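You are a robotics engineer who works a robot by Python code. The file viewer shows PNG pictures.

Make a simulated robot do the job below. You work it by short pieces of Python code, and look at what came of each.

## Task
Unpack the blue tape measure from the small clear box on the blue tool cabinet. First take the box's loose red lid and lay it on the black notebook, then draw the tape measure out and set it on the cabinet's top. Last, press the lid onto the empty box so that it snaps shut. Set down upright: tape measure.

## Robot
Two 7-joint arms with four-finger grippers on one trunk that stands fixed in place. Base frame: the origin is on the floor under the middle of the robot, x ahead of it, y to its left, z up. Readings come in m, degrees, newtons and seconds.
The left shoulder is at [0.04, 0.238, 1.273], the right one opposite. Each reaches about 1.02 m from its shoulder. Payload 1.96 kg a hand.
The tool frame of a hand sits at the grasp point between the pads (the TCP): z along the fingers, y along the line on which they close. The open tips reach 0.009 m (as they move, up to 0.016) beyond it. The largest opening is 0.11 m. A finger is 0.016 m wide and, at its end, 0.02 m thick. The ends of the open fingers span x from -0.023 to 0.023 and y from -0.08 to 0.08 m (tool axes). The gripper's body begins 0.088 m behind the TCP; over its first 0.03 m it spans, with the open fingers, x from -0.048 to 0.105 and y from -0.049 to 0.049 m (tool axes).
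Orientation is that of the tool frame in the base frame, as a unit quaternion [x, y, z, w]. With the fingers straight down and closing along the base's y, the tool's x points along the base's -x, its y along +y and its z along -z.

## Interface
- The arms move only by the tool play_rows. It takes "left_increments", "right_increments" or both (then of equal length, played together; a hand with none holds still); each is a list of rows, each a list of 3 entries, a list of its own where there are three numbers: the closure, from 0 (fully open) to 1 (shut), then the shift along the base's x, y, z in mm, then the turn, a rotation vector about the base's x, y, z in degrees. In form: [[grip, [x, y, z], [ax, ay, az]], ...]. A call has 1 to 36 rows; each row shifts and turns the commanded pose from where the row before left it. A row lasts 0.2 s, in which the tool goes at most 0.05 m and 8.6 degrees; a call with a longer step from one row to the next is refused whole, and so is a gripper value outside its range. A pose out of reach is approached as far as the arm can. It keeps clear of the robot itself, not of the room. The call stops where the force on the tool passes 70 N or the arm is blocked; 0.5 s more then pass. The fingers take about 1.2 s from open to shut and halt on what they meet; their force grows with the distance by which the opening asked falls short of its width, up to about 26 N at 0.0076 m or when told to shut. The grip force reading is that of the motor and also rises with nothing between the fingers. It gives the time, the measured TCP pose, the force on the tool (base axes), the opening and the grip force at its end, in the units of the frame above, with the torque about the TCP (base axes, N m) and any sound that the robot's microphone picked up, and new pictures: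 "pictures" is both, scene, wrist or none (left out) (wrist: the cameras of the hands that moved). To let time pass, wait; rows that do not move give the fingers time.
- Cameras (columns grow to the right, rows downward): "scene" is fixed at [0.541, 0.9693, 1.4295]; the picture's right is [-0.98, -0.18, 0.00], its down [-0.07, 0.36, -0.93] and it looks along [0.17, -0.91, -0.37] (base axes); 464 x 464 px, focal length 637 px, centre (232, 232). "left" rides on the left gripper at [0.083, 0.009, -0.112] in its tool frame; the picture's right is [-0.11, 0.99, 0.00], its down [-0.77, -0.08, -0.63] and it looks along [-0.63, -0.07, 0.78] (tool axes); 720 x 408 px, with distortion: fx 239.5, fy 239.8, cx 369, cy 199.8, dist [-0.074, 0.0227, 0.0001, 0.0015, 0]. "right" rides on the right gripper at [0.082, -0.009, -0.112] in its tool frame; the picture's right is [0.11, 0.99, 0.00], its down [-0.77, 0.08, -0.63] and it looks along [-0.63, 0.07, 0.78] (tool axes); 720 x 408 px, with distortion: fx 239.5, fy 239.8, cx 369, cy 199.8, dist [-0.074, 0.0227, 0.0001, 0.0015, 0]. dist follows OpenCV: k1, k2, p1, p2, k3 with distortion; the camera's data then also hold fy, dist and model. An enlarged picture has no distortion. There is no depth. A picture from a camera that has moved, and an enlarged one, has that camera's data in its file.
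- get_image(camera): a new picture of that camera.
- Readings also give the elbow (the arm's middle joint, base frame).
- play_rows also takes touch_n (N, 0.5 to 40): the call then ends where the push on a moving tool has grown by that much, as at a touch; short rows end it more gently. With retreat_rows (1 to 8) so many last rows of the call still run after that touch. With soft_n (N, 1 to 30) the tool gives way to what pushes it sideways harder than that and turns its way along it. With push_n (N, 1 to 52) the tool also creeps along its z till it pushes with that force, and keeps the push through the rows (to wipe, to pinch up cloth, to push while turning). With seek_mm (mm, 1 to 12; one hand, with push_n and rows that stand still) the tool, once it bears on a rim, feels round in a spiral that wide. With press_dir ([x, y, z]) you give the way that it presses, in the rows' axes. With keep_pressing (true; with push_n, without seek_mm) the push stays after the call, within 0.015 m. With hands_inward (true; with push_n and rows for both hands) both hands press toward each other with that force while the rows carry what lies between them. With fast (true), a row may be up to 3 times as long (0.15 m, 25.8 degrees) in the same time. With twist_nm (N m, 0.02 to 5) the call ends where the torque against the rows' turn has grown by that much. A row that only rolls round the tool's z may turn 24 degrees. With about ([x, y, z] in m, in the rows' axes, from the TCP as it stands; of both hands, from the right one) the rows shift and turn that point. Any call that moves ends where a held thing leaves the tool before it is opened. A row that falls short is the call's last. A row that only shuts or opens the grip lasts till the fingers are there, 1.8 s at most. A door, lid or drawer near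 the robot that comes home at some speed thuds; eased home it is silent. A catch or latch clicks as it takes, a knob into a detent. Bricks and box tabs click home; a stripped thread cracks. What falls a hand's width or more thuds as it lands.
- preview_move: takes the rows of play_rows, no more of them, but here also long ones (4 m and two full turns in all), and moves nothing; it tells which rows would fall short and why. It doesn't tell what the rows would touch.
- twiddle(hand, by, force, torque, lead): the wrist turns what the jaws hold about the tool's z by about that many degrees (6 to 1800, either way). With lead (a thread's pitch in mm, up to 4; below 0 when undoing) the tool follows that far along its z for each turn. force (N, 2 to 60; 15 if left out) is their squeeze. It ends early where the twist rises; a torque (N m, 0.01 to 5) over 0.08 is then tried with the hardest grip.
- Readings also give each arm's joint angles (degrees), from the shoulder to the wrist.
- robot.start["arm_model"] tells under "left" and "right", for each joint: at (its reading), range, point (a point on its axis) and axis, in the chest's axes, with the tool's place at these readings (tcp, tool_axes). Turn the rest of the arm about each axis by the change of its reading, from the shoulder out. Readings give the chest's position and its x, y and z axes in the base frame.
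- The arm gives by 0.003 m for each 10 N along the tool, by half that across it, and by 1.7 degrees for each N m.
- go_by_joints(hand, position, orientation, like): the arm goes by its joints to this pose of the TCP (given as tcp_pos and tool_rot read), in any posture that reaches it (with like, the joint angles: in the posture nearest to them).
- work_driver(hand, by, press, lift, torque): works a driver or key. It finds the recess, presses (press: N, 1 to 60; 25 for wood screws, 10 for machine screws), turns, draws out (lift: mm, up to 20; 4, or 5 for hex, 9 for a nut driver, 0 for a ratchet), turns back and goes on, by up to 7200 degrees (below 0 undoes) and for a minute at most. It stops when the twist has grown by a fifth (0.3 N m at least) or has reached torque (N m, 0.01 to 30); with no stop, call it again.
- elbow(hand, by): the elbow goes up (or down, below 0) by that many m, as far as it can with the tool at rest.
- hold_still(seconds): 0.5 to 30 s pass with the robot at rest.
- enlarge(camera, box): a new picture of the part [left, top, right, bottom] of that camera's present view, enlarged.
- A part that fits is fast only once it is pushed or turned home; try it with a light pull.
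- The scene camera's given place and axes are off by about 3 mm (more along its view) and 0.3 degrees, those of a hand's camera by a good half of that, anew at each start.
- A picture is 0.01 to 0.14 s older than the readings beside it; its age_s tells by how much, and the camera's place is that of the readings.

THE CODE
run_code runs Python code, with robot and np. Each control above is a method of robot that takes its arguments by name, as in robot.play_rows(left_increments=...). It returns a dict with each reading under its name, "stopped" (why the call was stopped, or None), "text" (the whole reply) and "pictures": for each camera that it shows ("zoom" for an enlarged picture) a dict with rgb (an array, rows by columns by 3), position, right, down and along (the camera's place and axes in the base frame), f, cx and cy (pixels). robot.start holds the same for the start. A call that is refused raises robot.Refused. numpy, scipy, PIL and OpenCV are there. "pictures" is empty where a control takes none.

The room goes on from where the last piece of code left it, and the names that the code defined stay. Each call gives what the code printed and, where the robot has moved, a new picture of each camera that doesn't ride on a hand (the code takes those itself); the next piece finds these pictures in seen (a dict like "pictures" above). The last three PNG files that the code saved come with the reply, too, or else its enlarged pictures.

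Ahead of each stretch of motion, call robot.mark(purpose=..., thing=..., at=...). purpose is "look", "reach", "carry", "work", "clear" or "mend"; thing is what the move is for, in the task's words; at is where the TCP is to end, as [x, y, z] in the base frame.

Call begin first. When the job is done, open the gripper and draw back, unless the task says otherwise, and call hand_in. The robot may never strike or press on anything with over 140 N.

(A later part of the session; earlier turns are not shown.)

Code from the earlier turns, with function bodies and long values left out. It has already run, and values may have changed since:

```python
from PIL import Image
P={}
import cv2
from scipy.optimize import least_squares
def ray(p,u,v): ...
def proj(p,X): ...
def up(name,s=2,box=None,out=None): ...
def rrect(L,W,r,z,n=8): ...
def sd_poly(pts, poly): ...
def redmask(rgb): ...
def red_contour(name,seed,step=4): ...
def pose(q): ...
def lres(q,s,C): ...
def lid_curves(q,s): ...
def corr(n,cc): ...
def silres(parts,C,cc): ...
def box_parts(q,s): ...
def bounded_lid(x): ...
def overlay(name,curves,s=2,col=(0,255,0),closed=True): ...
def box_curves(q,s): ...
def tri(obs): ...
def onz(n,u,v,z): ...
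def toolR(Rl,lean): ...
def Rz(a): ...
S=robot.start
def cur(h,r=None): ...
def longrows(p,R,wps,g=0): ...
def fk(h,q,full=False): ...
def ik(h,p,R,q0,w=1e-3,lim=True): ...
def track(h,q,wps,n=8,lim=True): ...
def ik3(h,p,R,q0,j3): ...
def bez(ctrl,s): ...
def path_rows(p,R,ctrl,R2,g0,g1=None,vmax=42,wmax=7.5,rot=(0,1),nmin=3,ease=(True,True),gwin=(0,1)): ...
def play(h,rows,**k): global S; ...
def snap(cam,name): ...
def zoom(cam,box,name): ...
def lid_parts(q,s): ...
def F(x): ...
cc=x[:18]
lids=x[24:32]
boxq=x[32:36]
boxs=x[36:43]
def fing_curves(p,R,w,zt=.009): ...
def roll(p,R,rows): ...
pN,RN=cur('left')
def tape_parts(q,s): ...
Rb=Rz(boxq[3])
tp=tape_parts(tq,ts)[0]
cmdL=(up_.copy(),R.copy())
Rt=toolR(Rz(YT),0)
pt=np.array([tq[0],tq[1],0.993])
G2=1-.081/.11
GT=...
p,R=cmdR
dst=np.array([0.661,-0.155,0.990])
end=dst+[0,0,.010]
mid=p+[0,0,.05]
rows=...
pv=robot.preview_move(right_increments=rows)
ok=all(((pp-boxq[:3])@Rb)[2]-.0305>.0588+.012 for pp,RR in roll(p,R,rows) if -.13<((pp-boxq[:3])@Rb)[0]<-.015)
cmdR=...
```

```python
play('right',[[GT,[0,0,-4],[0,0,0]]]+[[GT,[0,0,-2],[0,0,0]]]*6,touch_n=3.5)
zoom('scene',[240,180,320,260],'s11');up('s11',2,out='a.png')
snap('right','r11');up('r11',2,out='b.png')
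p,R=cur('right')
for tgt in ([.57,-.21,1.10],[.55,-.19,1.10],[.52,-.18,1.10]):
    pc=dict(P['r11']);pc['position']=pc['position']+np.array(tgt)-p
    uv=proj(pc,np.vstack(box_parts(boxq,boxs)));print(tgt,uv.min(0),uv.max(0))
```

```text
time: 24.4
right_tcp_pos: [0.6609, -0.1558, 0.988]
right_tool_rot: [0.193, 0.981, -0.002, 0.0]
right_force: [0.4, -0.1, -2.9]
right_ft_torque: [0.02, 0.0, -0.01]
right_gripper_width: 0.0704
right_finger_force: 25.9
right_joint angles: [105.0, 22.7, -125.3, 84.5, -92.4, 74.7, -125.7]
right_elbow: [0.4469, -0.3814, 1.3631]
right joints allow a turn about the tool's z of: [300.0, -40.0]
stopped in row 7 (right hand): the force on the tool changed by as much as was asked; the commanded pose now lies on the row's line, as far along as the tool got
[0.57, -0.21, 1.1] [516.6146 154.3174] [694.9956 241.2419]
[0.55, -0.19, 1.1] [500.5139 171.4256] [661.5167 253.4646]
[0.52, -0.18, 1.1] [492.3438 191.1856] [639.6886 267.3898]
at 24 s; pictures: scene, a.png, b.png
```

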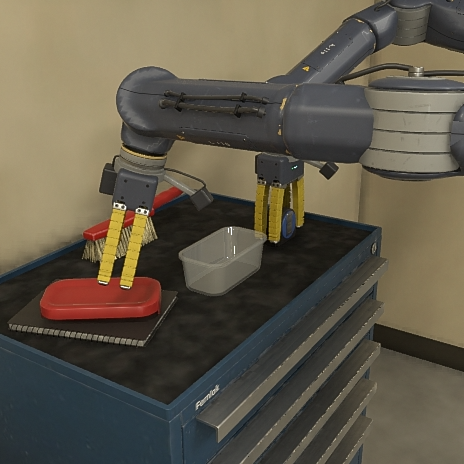

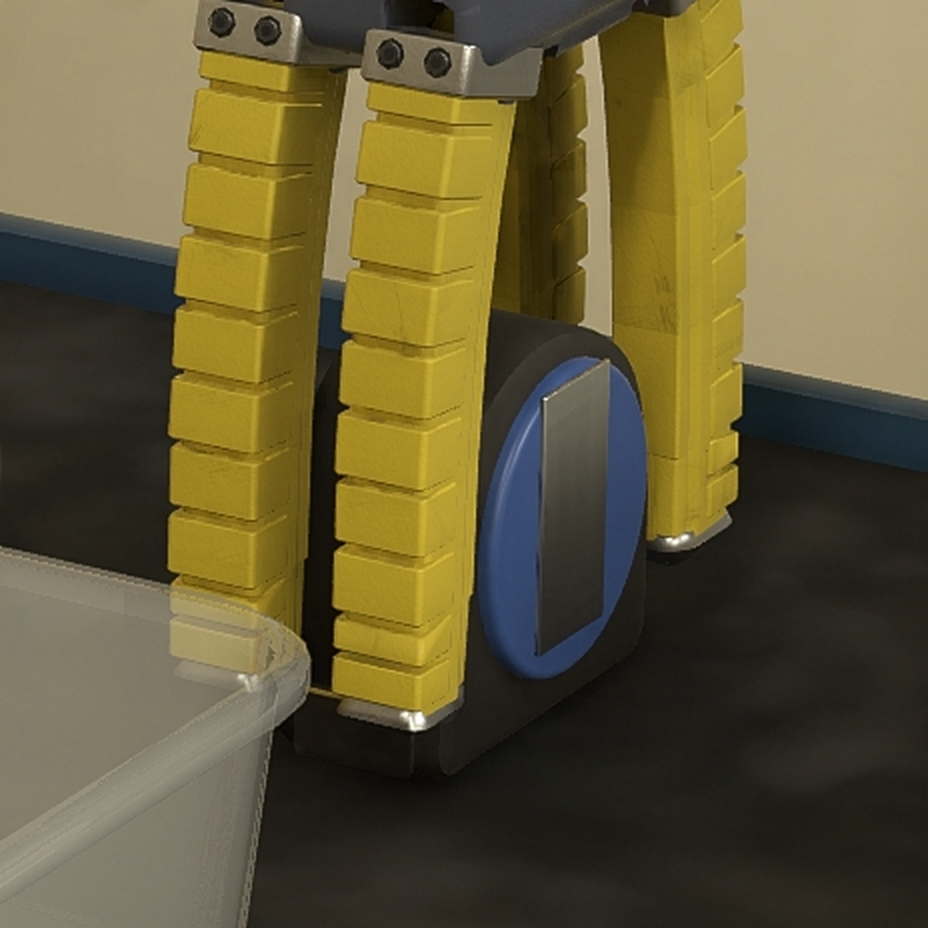

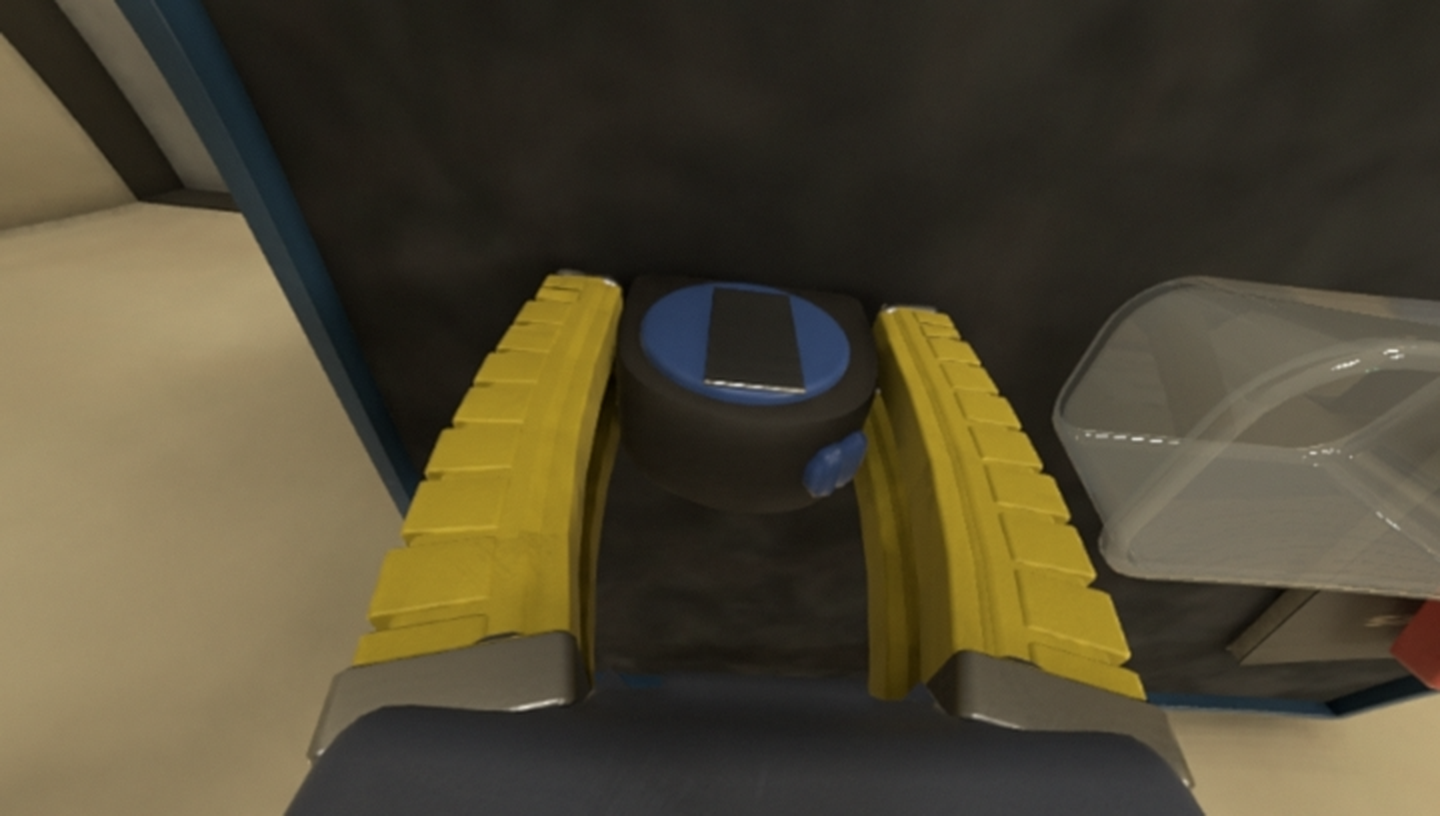

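```python
p,R=cur('right')
GO=1-.092/.11
tgt=np.array([.555,-.245,1.10])
p1=p-[0,0,.0006];mid=p+[0,0,.05]
rows=[[GO,[0,0,-.6],[0,0,0]],[GO,[0,0,0],[0,0,0]],[GO,[0,0,0],[0,0,0]]]+path_rows(p1,R,[mid],R,GO,vmax=25,ease=(True,False))+path_rows(mid,R,[mid+[0,0,.06],tgt],R,GO,vmax=38,ease=(False,True))
pv=robot.preview_move(right_increments=rows);print(len(rows),pv['text'])
robot.mark(purpose='clear',thing='blue tape measure',at=[float(v) for v in tgt])
play('right',rows);cmdR=(tgt.copy(),R.copy())
zoom('scene',[170,170,320,320],'s12');overlay('s12',box_curves(boxq,boxs)).save('a.png')
snap('right','r12');overlay('r12',box_curves(boxq,boxs)).save('b.png')
# lid pose on the notebook
zoom('left',[180,20,540,224],'l12z');zoom('scene',[30,230,170,370],'s12n')
def clean(name,c,rad=6):
    f=P[name]['rgb'].astype(float)
    yel=((f[...,0]>1.8*f[...,2])&(f[...,1]>1.6*f[...,2])&(f[...,1]>.55*f[...,0])&(f[...,0]>50)).astype(np.uint8)
    yel=cv2.dilate(cv2.morphologyEx(yel,cv2.MORPH_OPEN,np.ones((3,3))),np.ones((2*rad+1,2*rad+1)))
    return c[yel[c[:,1].astype(int),c[:,0].astype(int)]==0]
C2={'l12z':clean('l12z',red_contour('l12z',(360,200),8)),'s12n':clean('s12n',red_contour('s12n',(150,240),6))}
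sol=least_squares(lambda q:silres(lid_parts([*q,0,0],lids),C2,cc),[.887,.183,.982,14],x_scale=[.003]*3+[1],loss='soft_l1')
lqN=np.r_[sol.x,0,0];print(lqN,np.sqrt(np.mean(sol.fun**2)),(pN-lqN[:3])@Rz(lqN[3]))
overlay('l12z',lid_curves(lqN,lids)).save('c.png')
```

```text
13 every row is in reach
time: 27.9
right_tcp_pos: [0.5538, -0.2458, 1.1002]
right_tool_rot: [0.193, 0.981, -0.002, 0.0]
right_force: [1.1, 0.4, 1.0]
right_ft_torque: [-0.01, -0.01, -0.02]
right_gripper_width: 0.0929
right_finger_force: 1.1
right_joint angles: [121.5, 39.8, -127.1, 108.7, -94.5, 81.6, -123.7]
right_elbow: [0.354, -0.4998, 1.4416]
right joints allow a turn about the tool's z of: [300.0, -40.0]
[ 0.8848  0.1827  0.982  14.2602  0.      0.    ] 2.2636943623153676 [-0.013  -0.      0.0133]
at 28 s; pictures: scene, a.png, b.png, c.png
```

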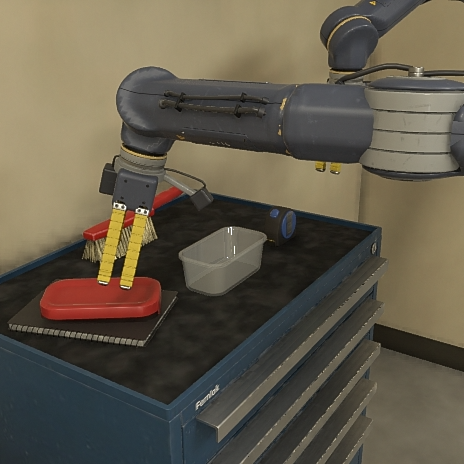

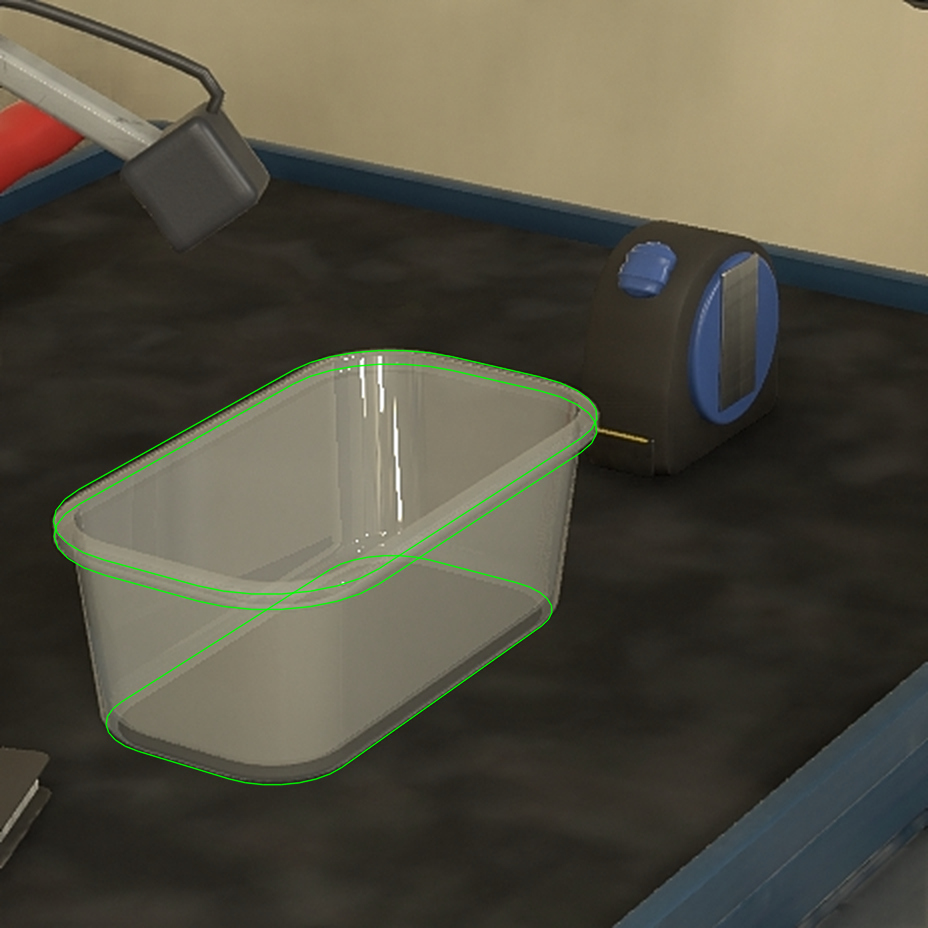

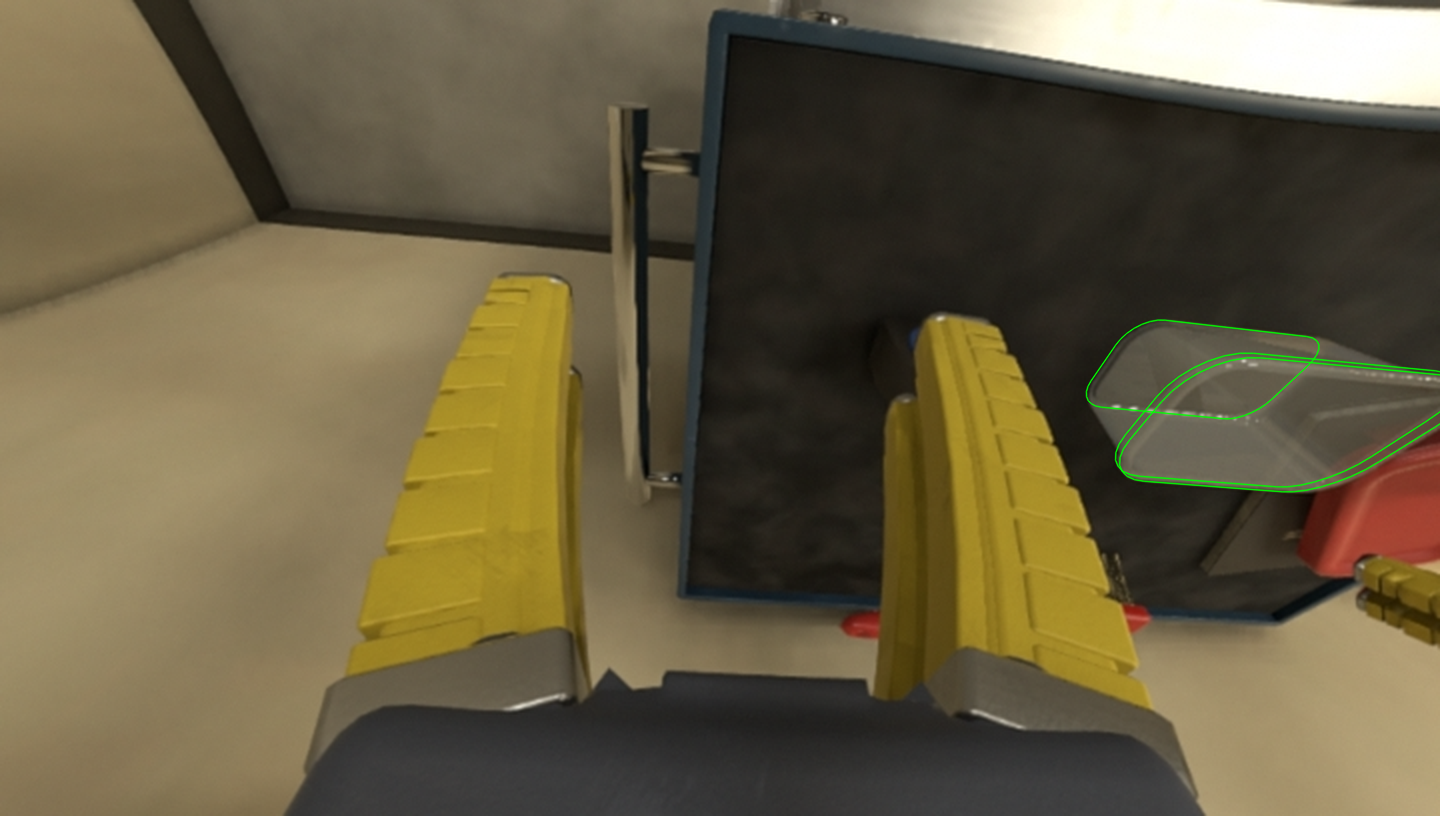

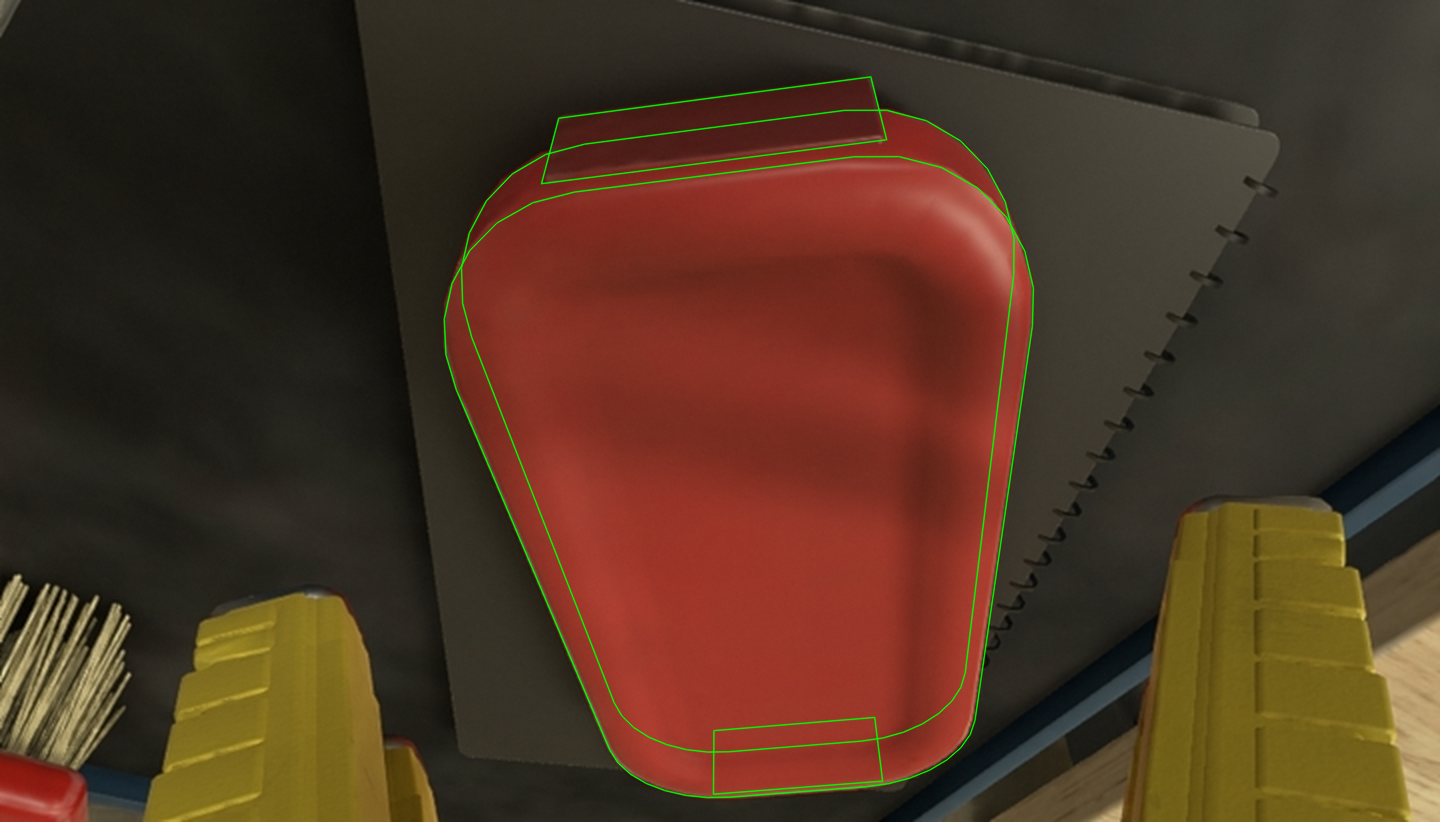

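```python
LEAN=17;OFF=.007
RlN=Rz(lqN[3]);pg=lqN[:3]+RlN@[-OFF,0,.0138];Rg=toolR(RlN,LEAN)
p,R=cmdL
rows=path_rows(p,R,[pg+RlN@[-.004,0,.025],pg],Rg,0,vmax=20,rot=(0,.7))
pv=robot.preview_move(left_increments=rows);print(len(rows),pv['text'])
if pv['text'].startswith('every'):
    robot.mark(purpose='reach',thing='red lid',at=[float(v) for v in pg])
    play('left',rows);cmdL=(pg.copy(),Rg.copy())
    err=(cur('left')[0]-pg)@RlN;print(err)
    if S['stopped'] is None and abs(err[1])<.0018 and np.linalg.norm(S['left_force'])<3:
        GL=.24
        play('left',[[GL,[0,0,0],[0,0,0]]]*2)
    zoom('scene',[20,240,180,360],'s13');snap('left','l13')
    overlay('s13',lid_curves(lqN,lids)).save('a.png');overlay('l13',lid_curves(lqN,lids)).save('b.png')
```

```text
6 every row is in reach
time: 29.4
left_tcp_pos: [0.8771, 0.1823, 0.9942]
left_tool_rot: [-0.121, 0.982, 0.017, 0.144]
left_force: [1.0, -0.5, 0.9]
left_ft_torque: [0.04, 0.0, -0.01]
left_gripper_width: 0.1102
left_finger_force: 0.1
left_joint angles: [86.8, 6.8, -95.9, 27.9, -120.0, 83.8, -166.9]
left_elbow: [0.4835, 0.2588, 1.2438]
left joints allow a turn about the tool's z of: [0.0, -350.0]
[-0.0006  0.0015 -0.0016]
time: 30.6
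left_tcp_pos: [0.877, 0.1821, 0.9943]
left_tool_rot: [-0.121, 0.982, 0.02, 0.144]
left_force: [0.2, 0.1, -0.4]
left_mean force: [0.04, 0.02, -0.3]
left_ft_torque: [0.05, -0.02, -0.03]
left_gripper_width: 0.0993
left_finger_force: 22.4
left_joint angles: [86.9, 6.5, -96.2, 27.5, -120.2, 84.0, -167.1]
left_elbow: [0.4841, 0.255, 1.2438]
left joints allow a turn about the tool's z of: [0.0, -350.0]
at 31 s; pictures: scene, a.png, b.png
```

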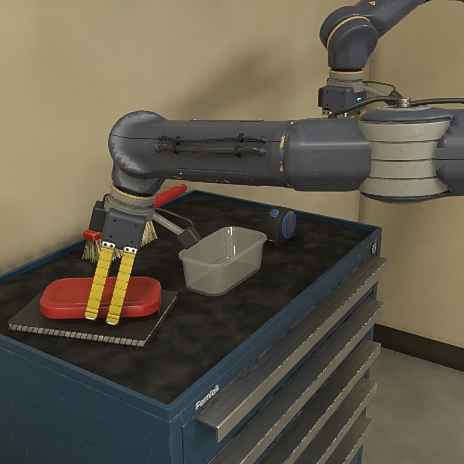

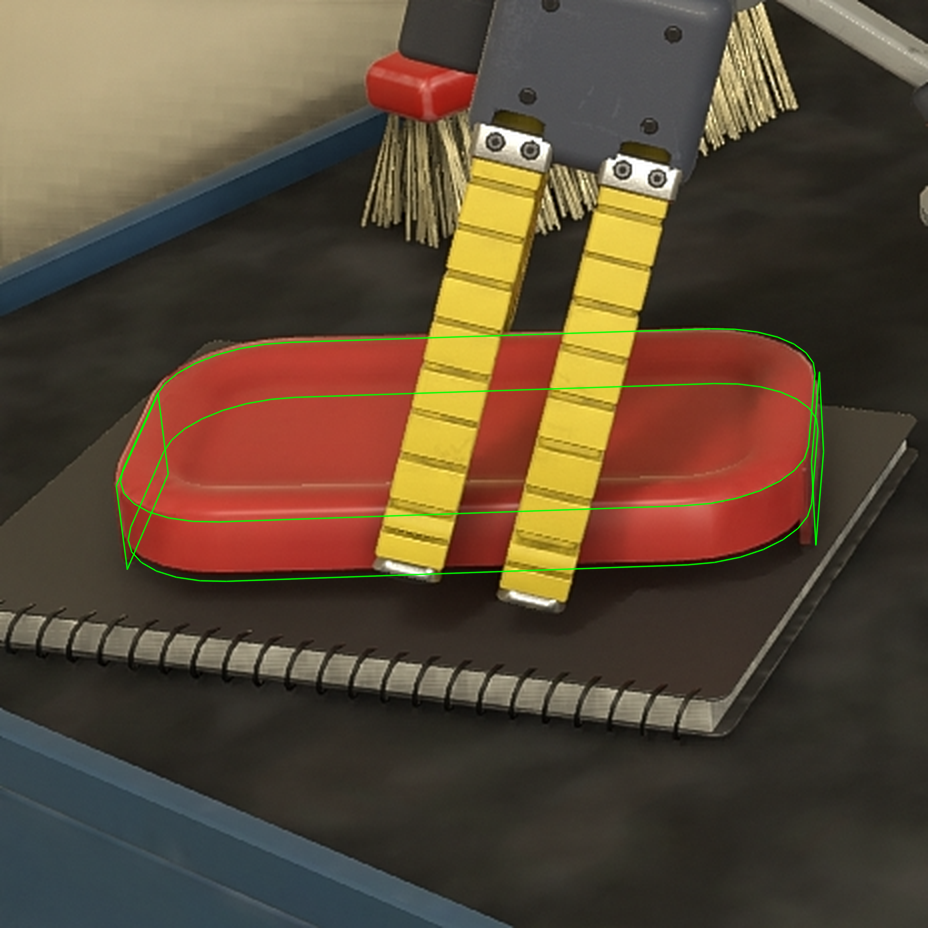

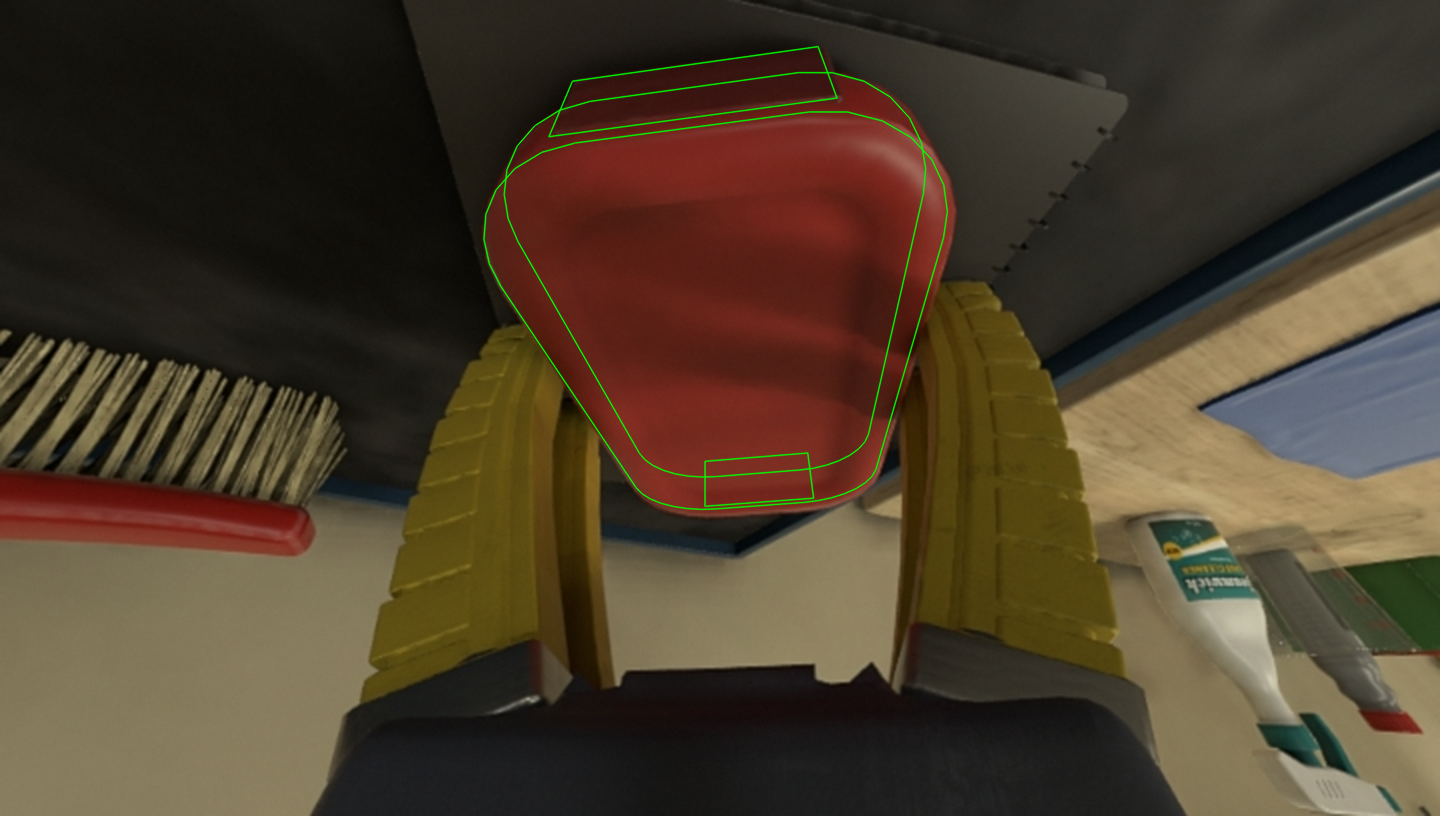

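```python
zoom('left',[150,10,590,270],'l13z')
def redmask(rgb):
    f=rgb.astype(float)
    return ((f[...,0]>1.6*f[...,1])&(f[...,0]>1.55*f[...,2])&(f[...,0]>45)).astype(np.uint8)
def red_pts(name,q,step=5,tol=4.0,rad=5):
    m=redmask(P[name]['rgb']);m=cv2.morphologyEx(m,cv2.MORPH_CLOSE,np.ones((3,3)))
    m2=cv2.resize(m*255,None,fx=4,fy=4,interpolation=cv2.INTER_LINEAR)>127
    cs=[c[:,0] for c in cv2.findContours(m2.astype(np.uint8),cv2.RETR_EXTERNAL,cv2.CHAIN_APPROX_NONE)[0] if len(c)>200]
    c=(np.vstack(cs).astype(float)+.5)/4;h,w=m.shape
    c=c[(c[:,0]>2)&(c[:,1]>2)&(c[:,0]<w-2)&(c[:,1]<h-2)][::4*step]
    c=clean(name,c,rad)
    r=silres(lid_parts(q,lids),{name:c},cc)
    return c[abs(r)<tol]
C3={n:red_pts(n,lqN) for n in ('l13z','s13')}
sol=least_squares(lambda q:silres(lid_parts(q,lids),C3,cc),lqN,x_scale=[.003]*3+[1]*3,loss='soft_l1',f_scale=.5)
lqH=sol.x;print(lqH,np.sqrt(np.mean(sol.fun**2)),[len(c) for c in C3.values()])
zoom('scene',[174,208,272,306],'sB');zoom('right',[530,140,720,260],'rB')
overlay('l13z',lid_curves(lqH,lids)).save('a.png');up('sB',2,out='b.png');up('rB',2,out='c.png')
```

```text
[ 0.8841  0.1836  0.9839 14.3327 -0.6157  0.4178] 0.6298582407393551 [184, 139]
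at 31 s; pictures: a.png, b.png, c.png
```

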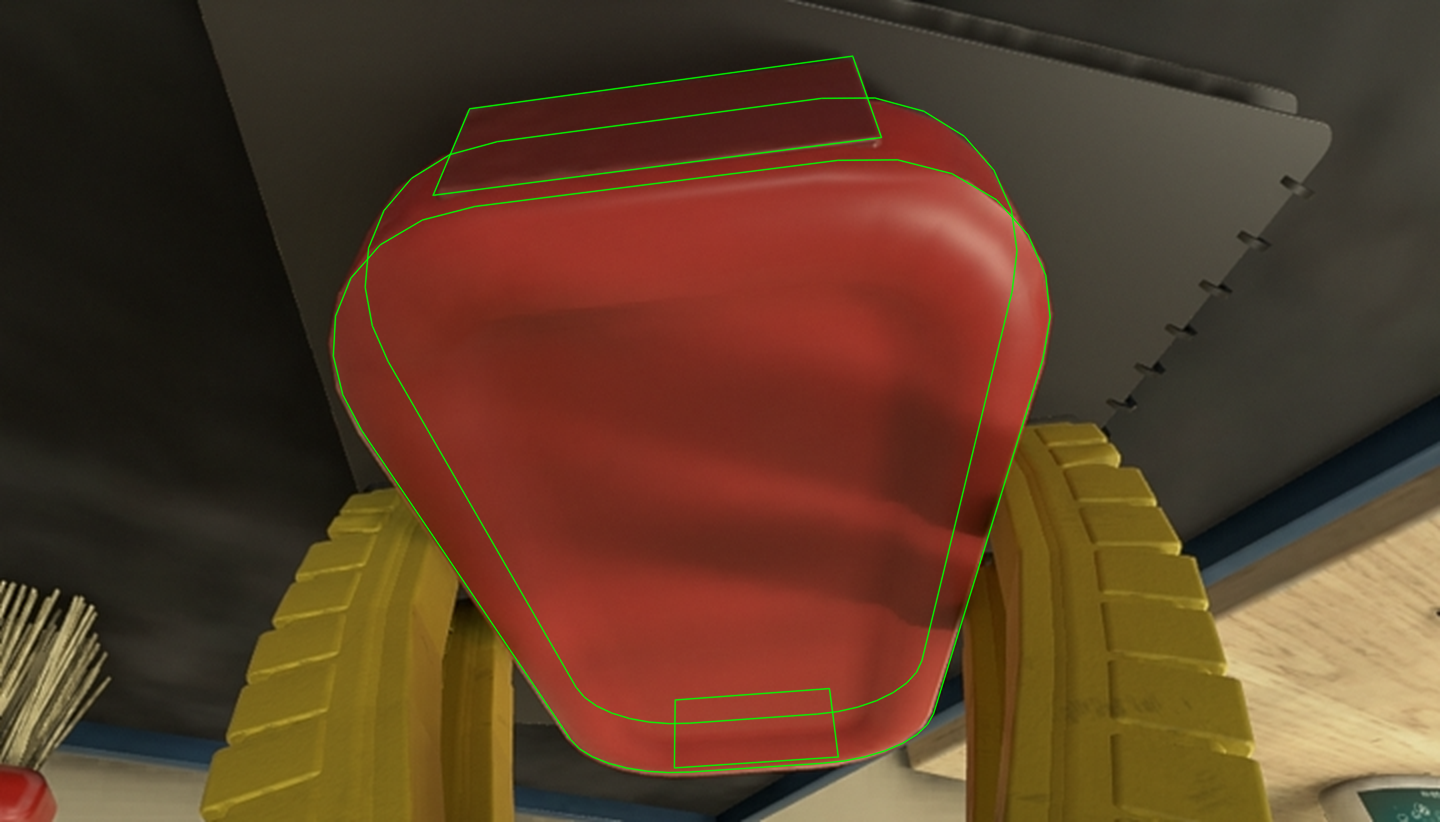

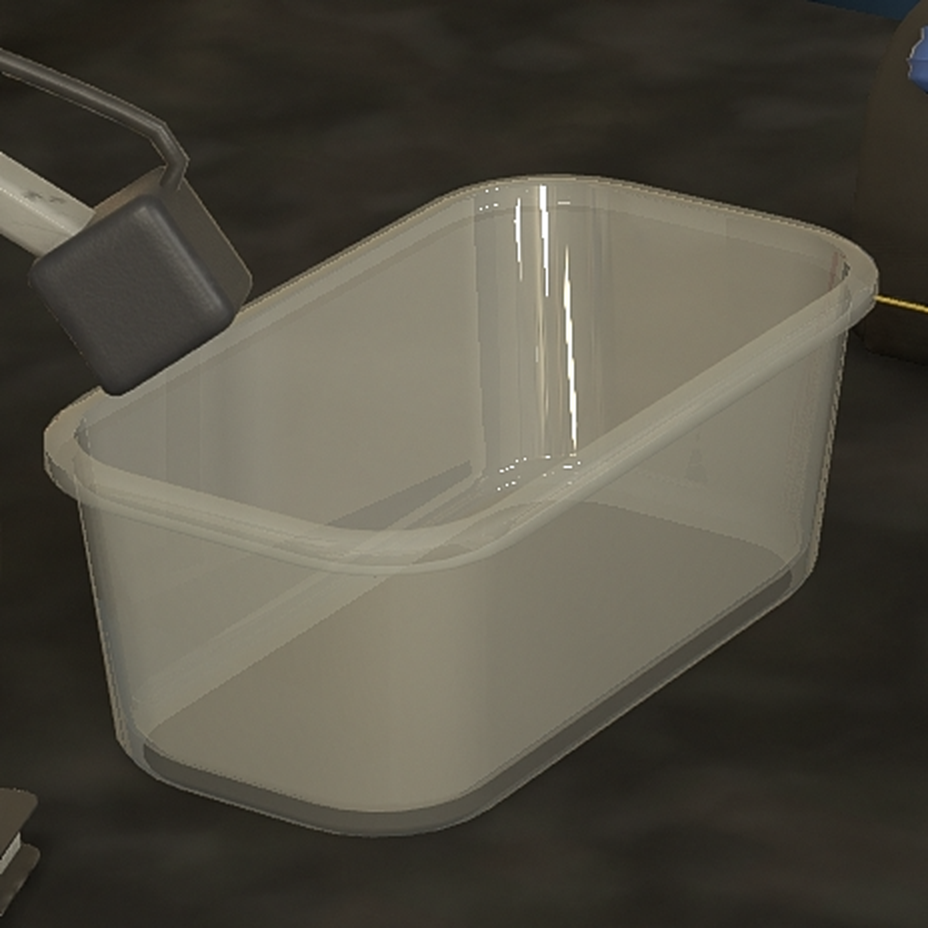

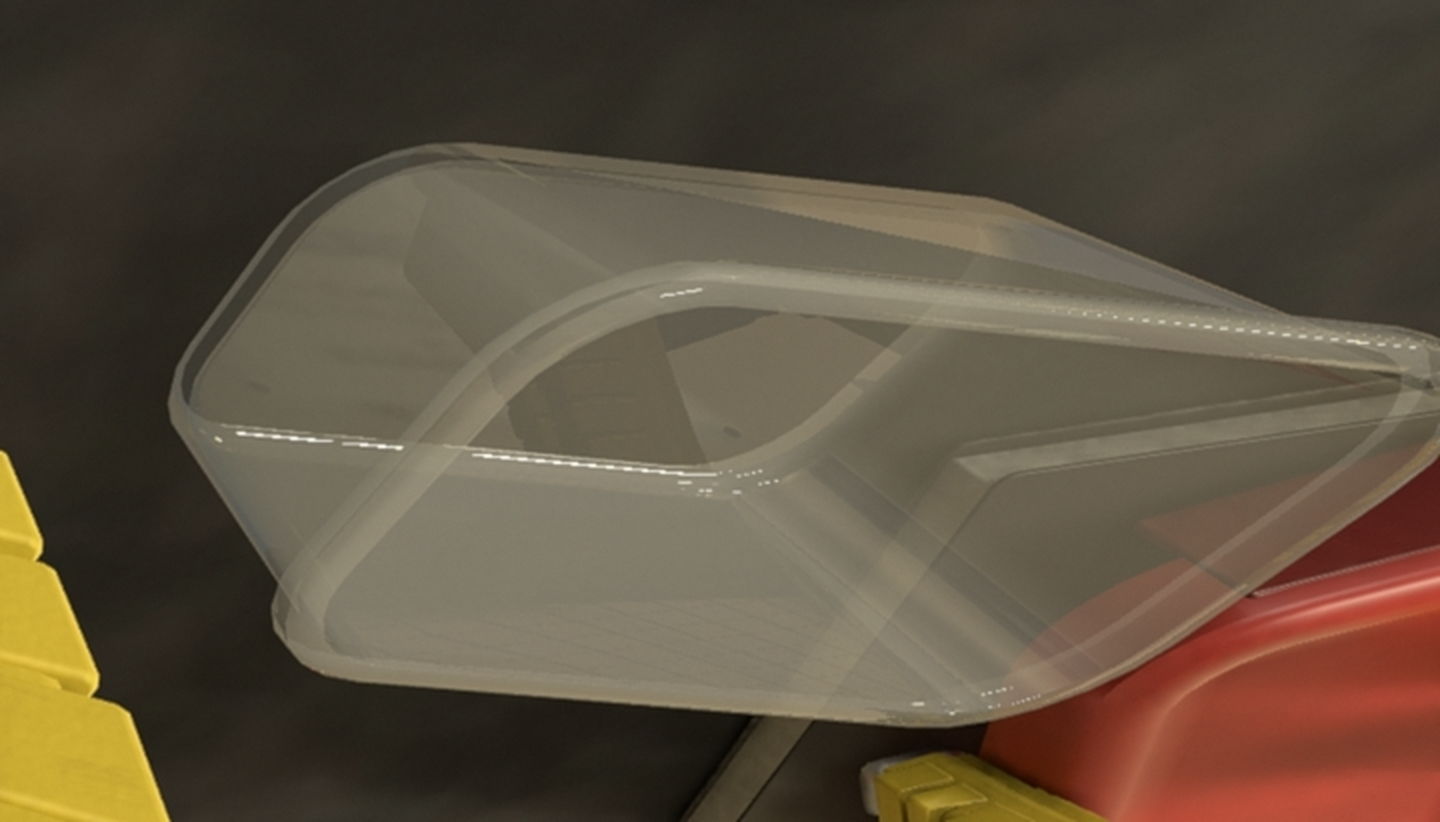

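```python
pm,Rm=cur('left')
tH,RH=pose(lqH)
def tcp_for(lq):
    t,Rl=pose(lq);D=Rl@RH.T
    return t+D@(pm-tH),D@Rm
RIM=boxq[2]+boxs[3]
lqT=np.array([boxq[0],boxq[1],RIM+.016,boxq[3],0,0])
pe,Re=tcp_for(lqT);print(pe)
p,R=cmdL
mid=p+[-.006,0,.035]
rows=path_rows(p,R,[mid],R,GL,vmax=22,ease=(True,False))+path_rows(mid,R,[mid+[-.01,0,.075],pe+[0.005,.01,.06],pe],Re,GL,vmax=32,ease=(False,True),rot=(0,.88))
loc=(np.vstack(lid_parts(lqH,lids))-pm)@Rm;ok=True
for pp,RR in roll(p,R,rows):
    w=loc@RR.T+pp;b=(w-boxq[:3])@Rb
    m=(abs(b[:,0])<.09)&(abs(b[:,1])<.055)
    print(pp,round(w[m,2].min()-RIM,3) if m.any() else None)
    if m.any() and w[m,2].min()-RIM<.005: ok=False
pv=robot.preview_move(left_increments=rows);print(len(rows),pv['text'],ok)
if ok and pv['text'].startswith('every'):
    robot.mark(purpose='carry',thing='red lid',at=[float(v) for v in pe-[0,0,.025]])
    play('left',rows);cmdL=(pe.copy(),Re.copy())
    zoom('scene',[166,192,281,307],'s14');zoom('right',[520,140,720,280],'r14');zoom('left',[150,0,590,270],'l14')
    for n,o in zip(['s14','r14','l14'],'abc'): overlay(n,lid_curves(lqT,lids)+box_curves(boxq,boxs)).save(o+'.png')
```

```text
[0.7311 0.0178 1.0455]
[0.8772 0.181  1.0008] None
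[0.8751 0.181  1.013 ] None
[0.8721 0.181  1.0308] None
[0.8624 0.1735 1.0569] None
[0.8473 0.1578 1.0726] 0.042
[0.8326 0.1414 1.0811] 0.042
[0.8178 0.1244 1.0861] 0.047
[0.8028 0.1068 1.0886] 0.049
[0.7871 0.0881 1.0887] 0.05
[0.7702 0.0677 1.0858] 0.047
[0.7525 0.0458 1.0782] 0.04
[0.738  0.0273 1.0648] 0.026
[0.7321 0.0193 1.0515] 0.013
[0.7311 0.0178 1.0455] 0.007
14 every row is in reach True
time: 33.9
left_tcp_pos: [0.7299, 0.0185, 1.0454]
left_tool_rot: [-0.55, 0.824, 0.075, 0.115]
left_force: [0.2, 0.8, -0.5]
left_ft_torque: [0.01, 0.02, 0.01]
left_gripper_width: 0.0993
left_finger_force: 23.0
left_joint angles: [94.0, 2.2, -100.3, 58.1, -131.3, 112.2, -93.8]
left_elbow: [0.4858, 0.2235, 1.2973]
left joints allow a turn about the tool's z of: [80.0, -280.0]
at 34 s; pictures: scene, a.png, b.png, c.png
```

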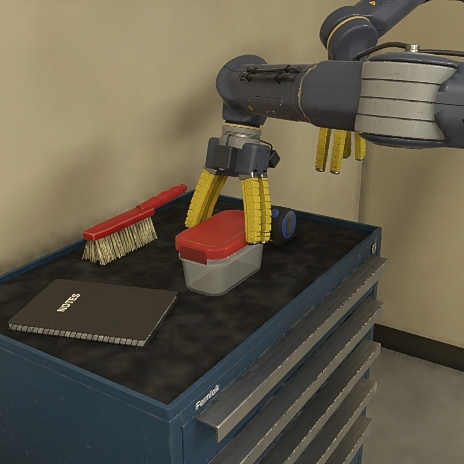

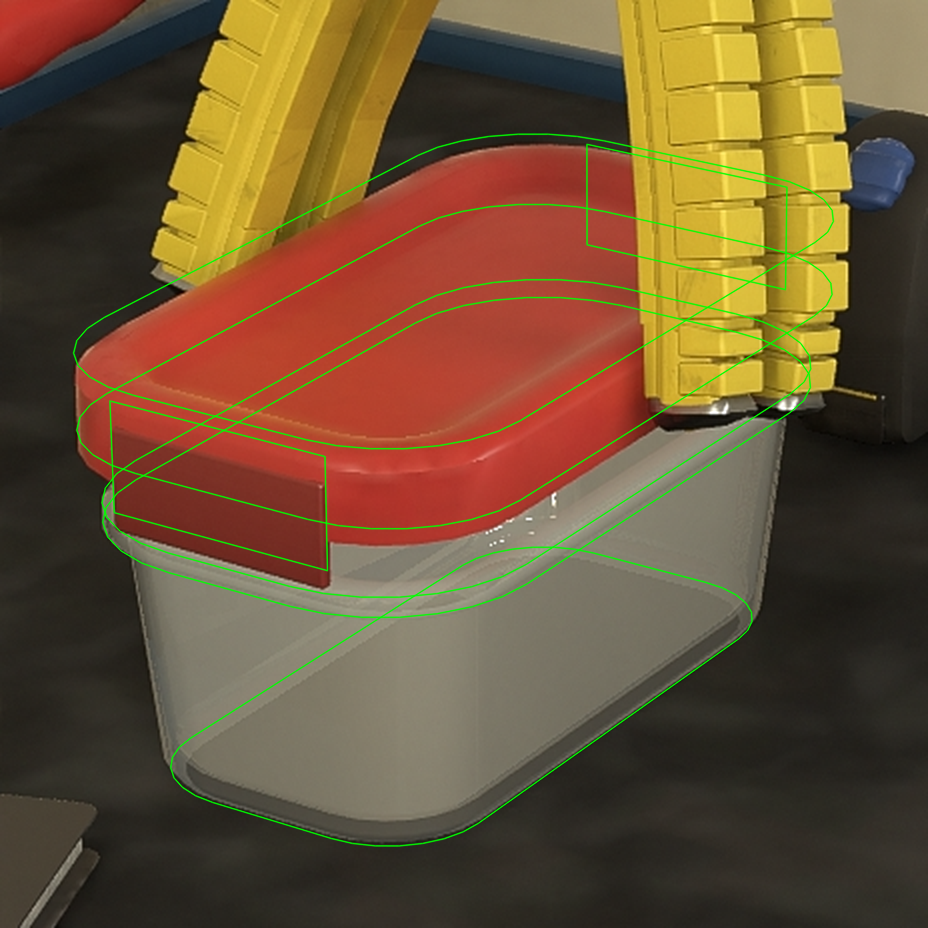

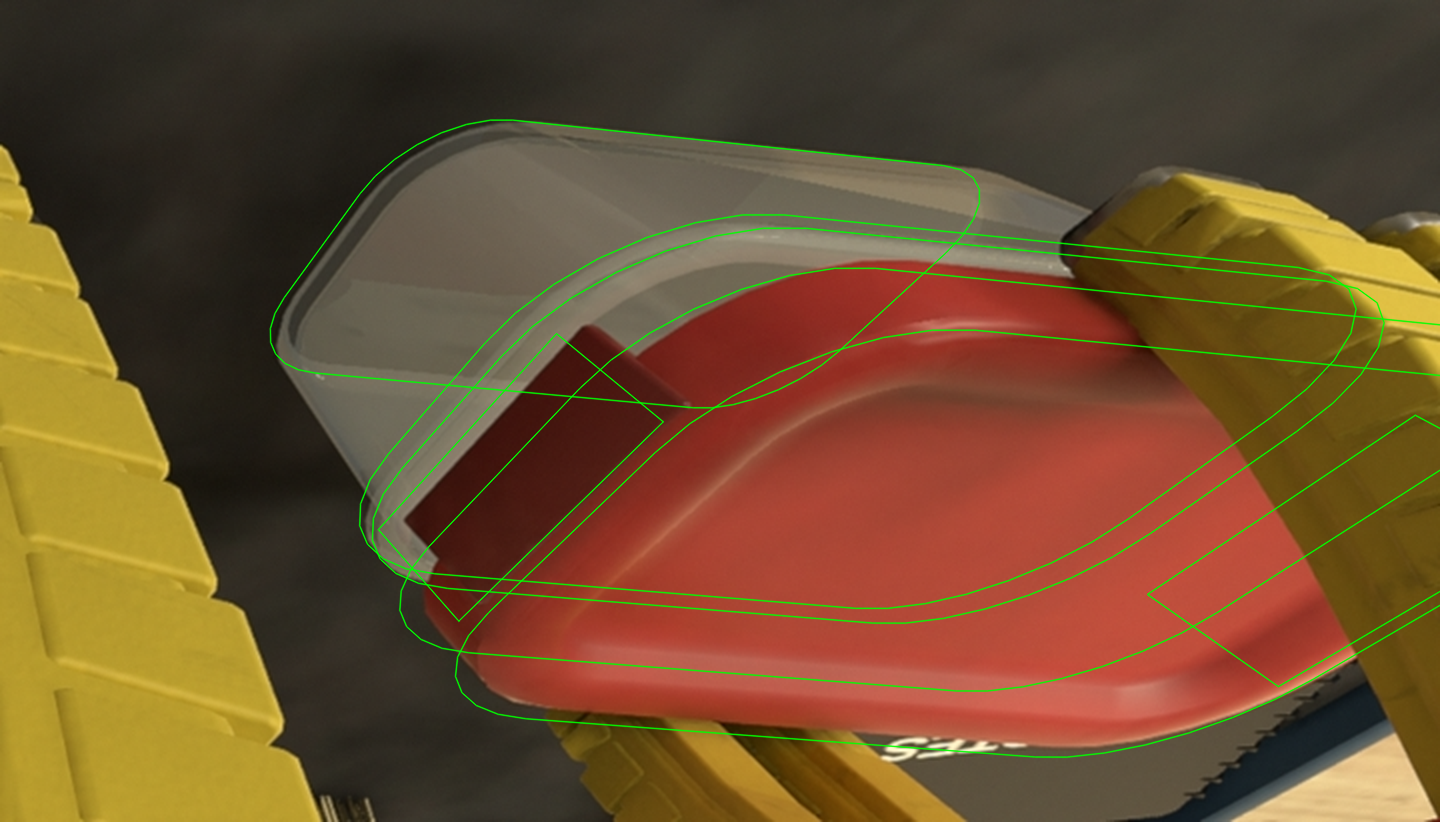

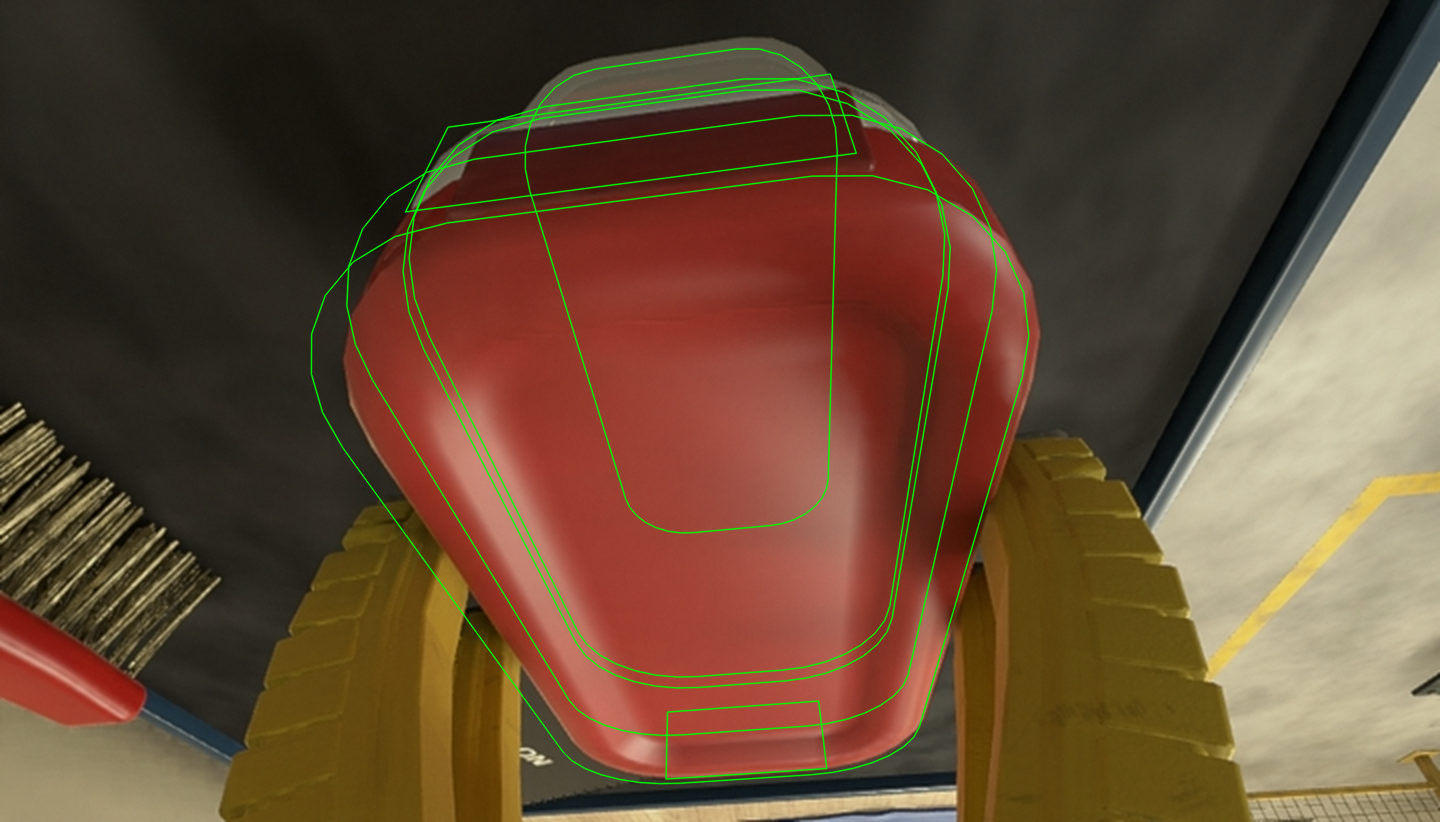

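```python
from scipy.ndimage import map_coordinates,gaussian_filter
def box_parts(q,s):
    x,y,z,yaw=q
    Lb,Wb,rb,Hh,tap,fl,ft=s
    t,R=pose([x,y,z,yaw,0,0])
    body=np.vstack([rrect(Lb-.006,Wb-.006,rb-.003,0),rrect(Lb,Wb,rb,.004),rrect(Lb+2*tap,Wb+2*tap,rb+tap,Hh-ft)])
    e=tap+fl
    ring=lambda e,z:rrect(Lb+2*e,Wb+2*e,rb+e,z)
    rim=np.vstack([ring(e,Hh-ft),ring(e,Hh-.001),ring(e-.001,Hh)])
    return [body@R.T+t,rim@R.T+t]
def box_curves(q,s):
    b,r=box_parts(q,s);return [b[:32],r[:32],r[64:]]
def box_pts(name,thr,tol=3.0,step=7):
    f=gaussian_filter(P[name]['rgb'].astype(float),(.7,.7,0))
    g=cv2.resize(f[...,1],None,fx=4,fy=4,interpolation=cv2.INTER_LINEAR)>thr
    cs=[c[:,0] for c in cv2.findContours(g.astype(np.uint8),cv2.RETR_EXTERNAL,cv2.CHAIN_APPROX_NONE)[0] if len(c)>100]
    c=(np.vstack(cs).astype(float)+.5)/4;h,w=f.shape[:2]
    c=c[(c[:,0]>3)&(c[:,1]>3)&(c[:,0]<w-3)&(c[:,1]<h-3)][::4*step]
    c=clean(name,c,14)
    rm=cv2.dilate(redmask(P[name]['rgb']),np.ones((9,9)))
    c=c[rm[c[:,1].astype(int),c[:,0].astype(int)]==0]
    r=silres(box_parts(boxq,boxs),{name:c},cc)
    return c[abs(r)<tol]
for k in ('position','right','down','along'): print(P['r14'][k]-P['rB'][k]);P['rB'][k]=P['r14'][k]
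BB={'s4b':box_pts('s4b',66,2),'s14':box_pts('s14',60,2),'rB':box_pts('rB',70,2.5,9),'r14':box_pts('r14',62,2.5),'l14':box_pts('l14',66,4,4),'r6t':box_pts('r6t',72,2),'r7z':box_pts('r7z',72,4,9)}
def dots(name,sets,s=1):
    im=np.array(up(name,s)).copy()
    for c,col in zip(sets,[(0,255,0),(0,200,255)]):
        for u,v in c: cv2.circle(im,(int(u*s),int(v*s)),1,col,-1)
    return Image.fromarray(im)
LL={n:red_pts(n,lqT,tol=6,step=7) for n in ('s14','r14','l14')}
im=Image.new('RGB',(1440,1300));
for n,xy in zip(BB,[(0,0),(470,0),(0,470),(720,470),(0,885),(720,885)]): im.paste(dots(n,[BB[n],LL.get(n,[])]),xy)
im.save('a.png');dots('r7z',[BB['r7z']]).save('b.png')
```

```text
[-0.0001 -0.0001  0.    ]
[0.     0.     0.0002]
[-0.0001 -0.0001  0.    ]
[0.0001 0.0001 0.    ]
at 34 s; pictures: a.png, b.png
```

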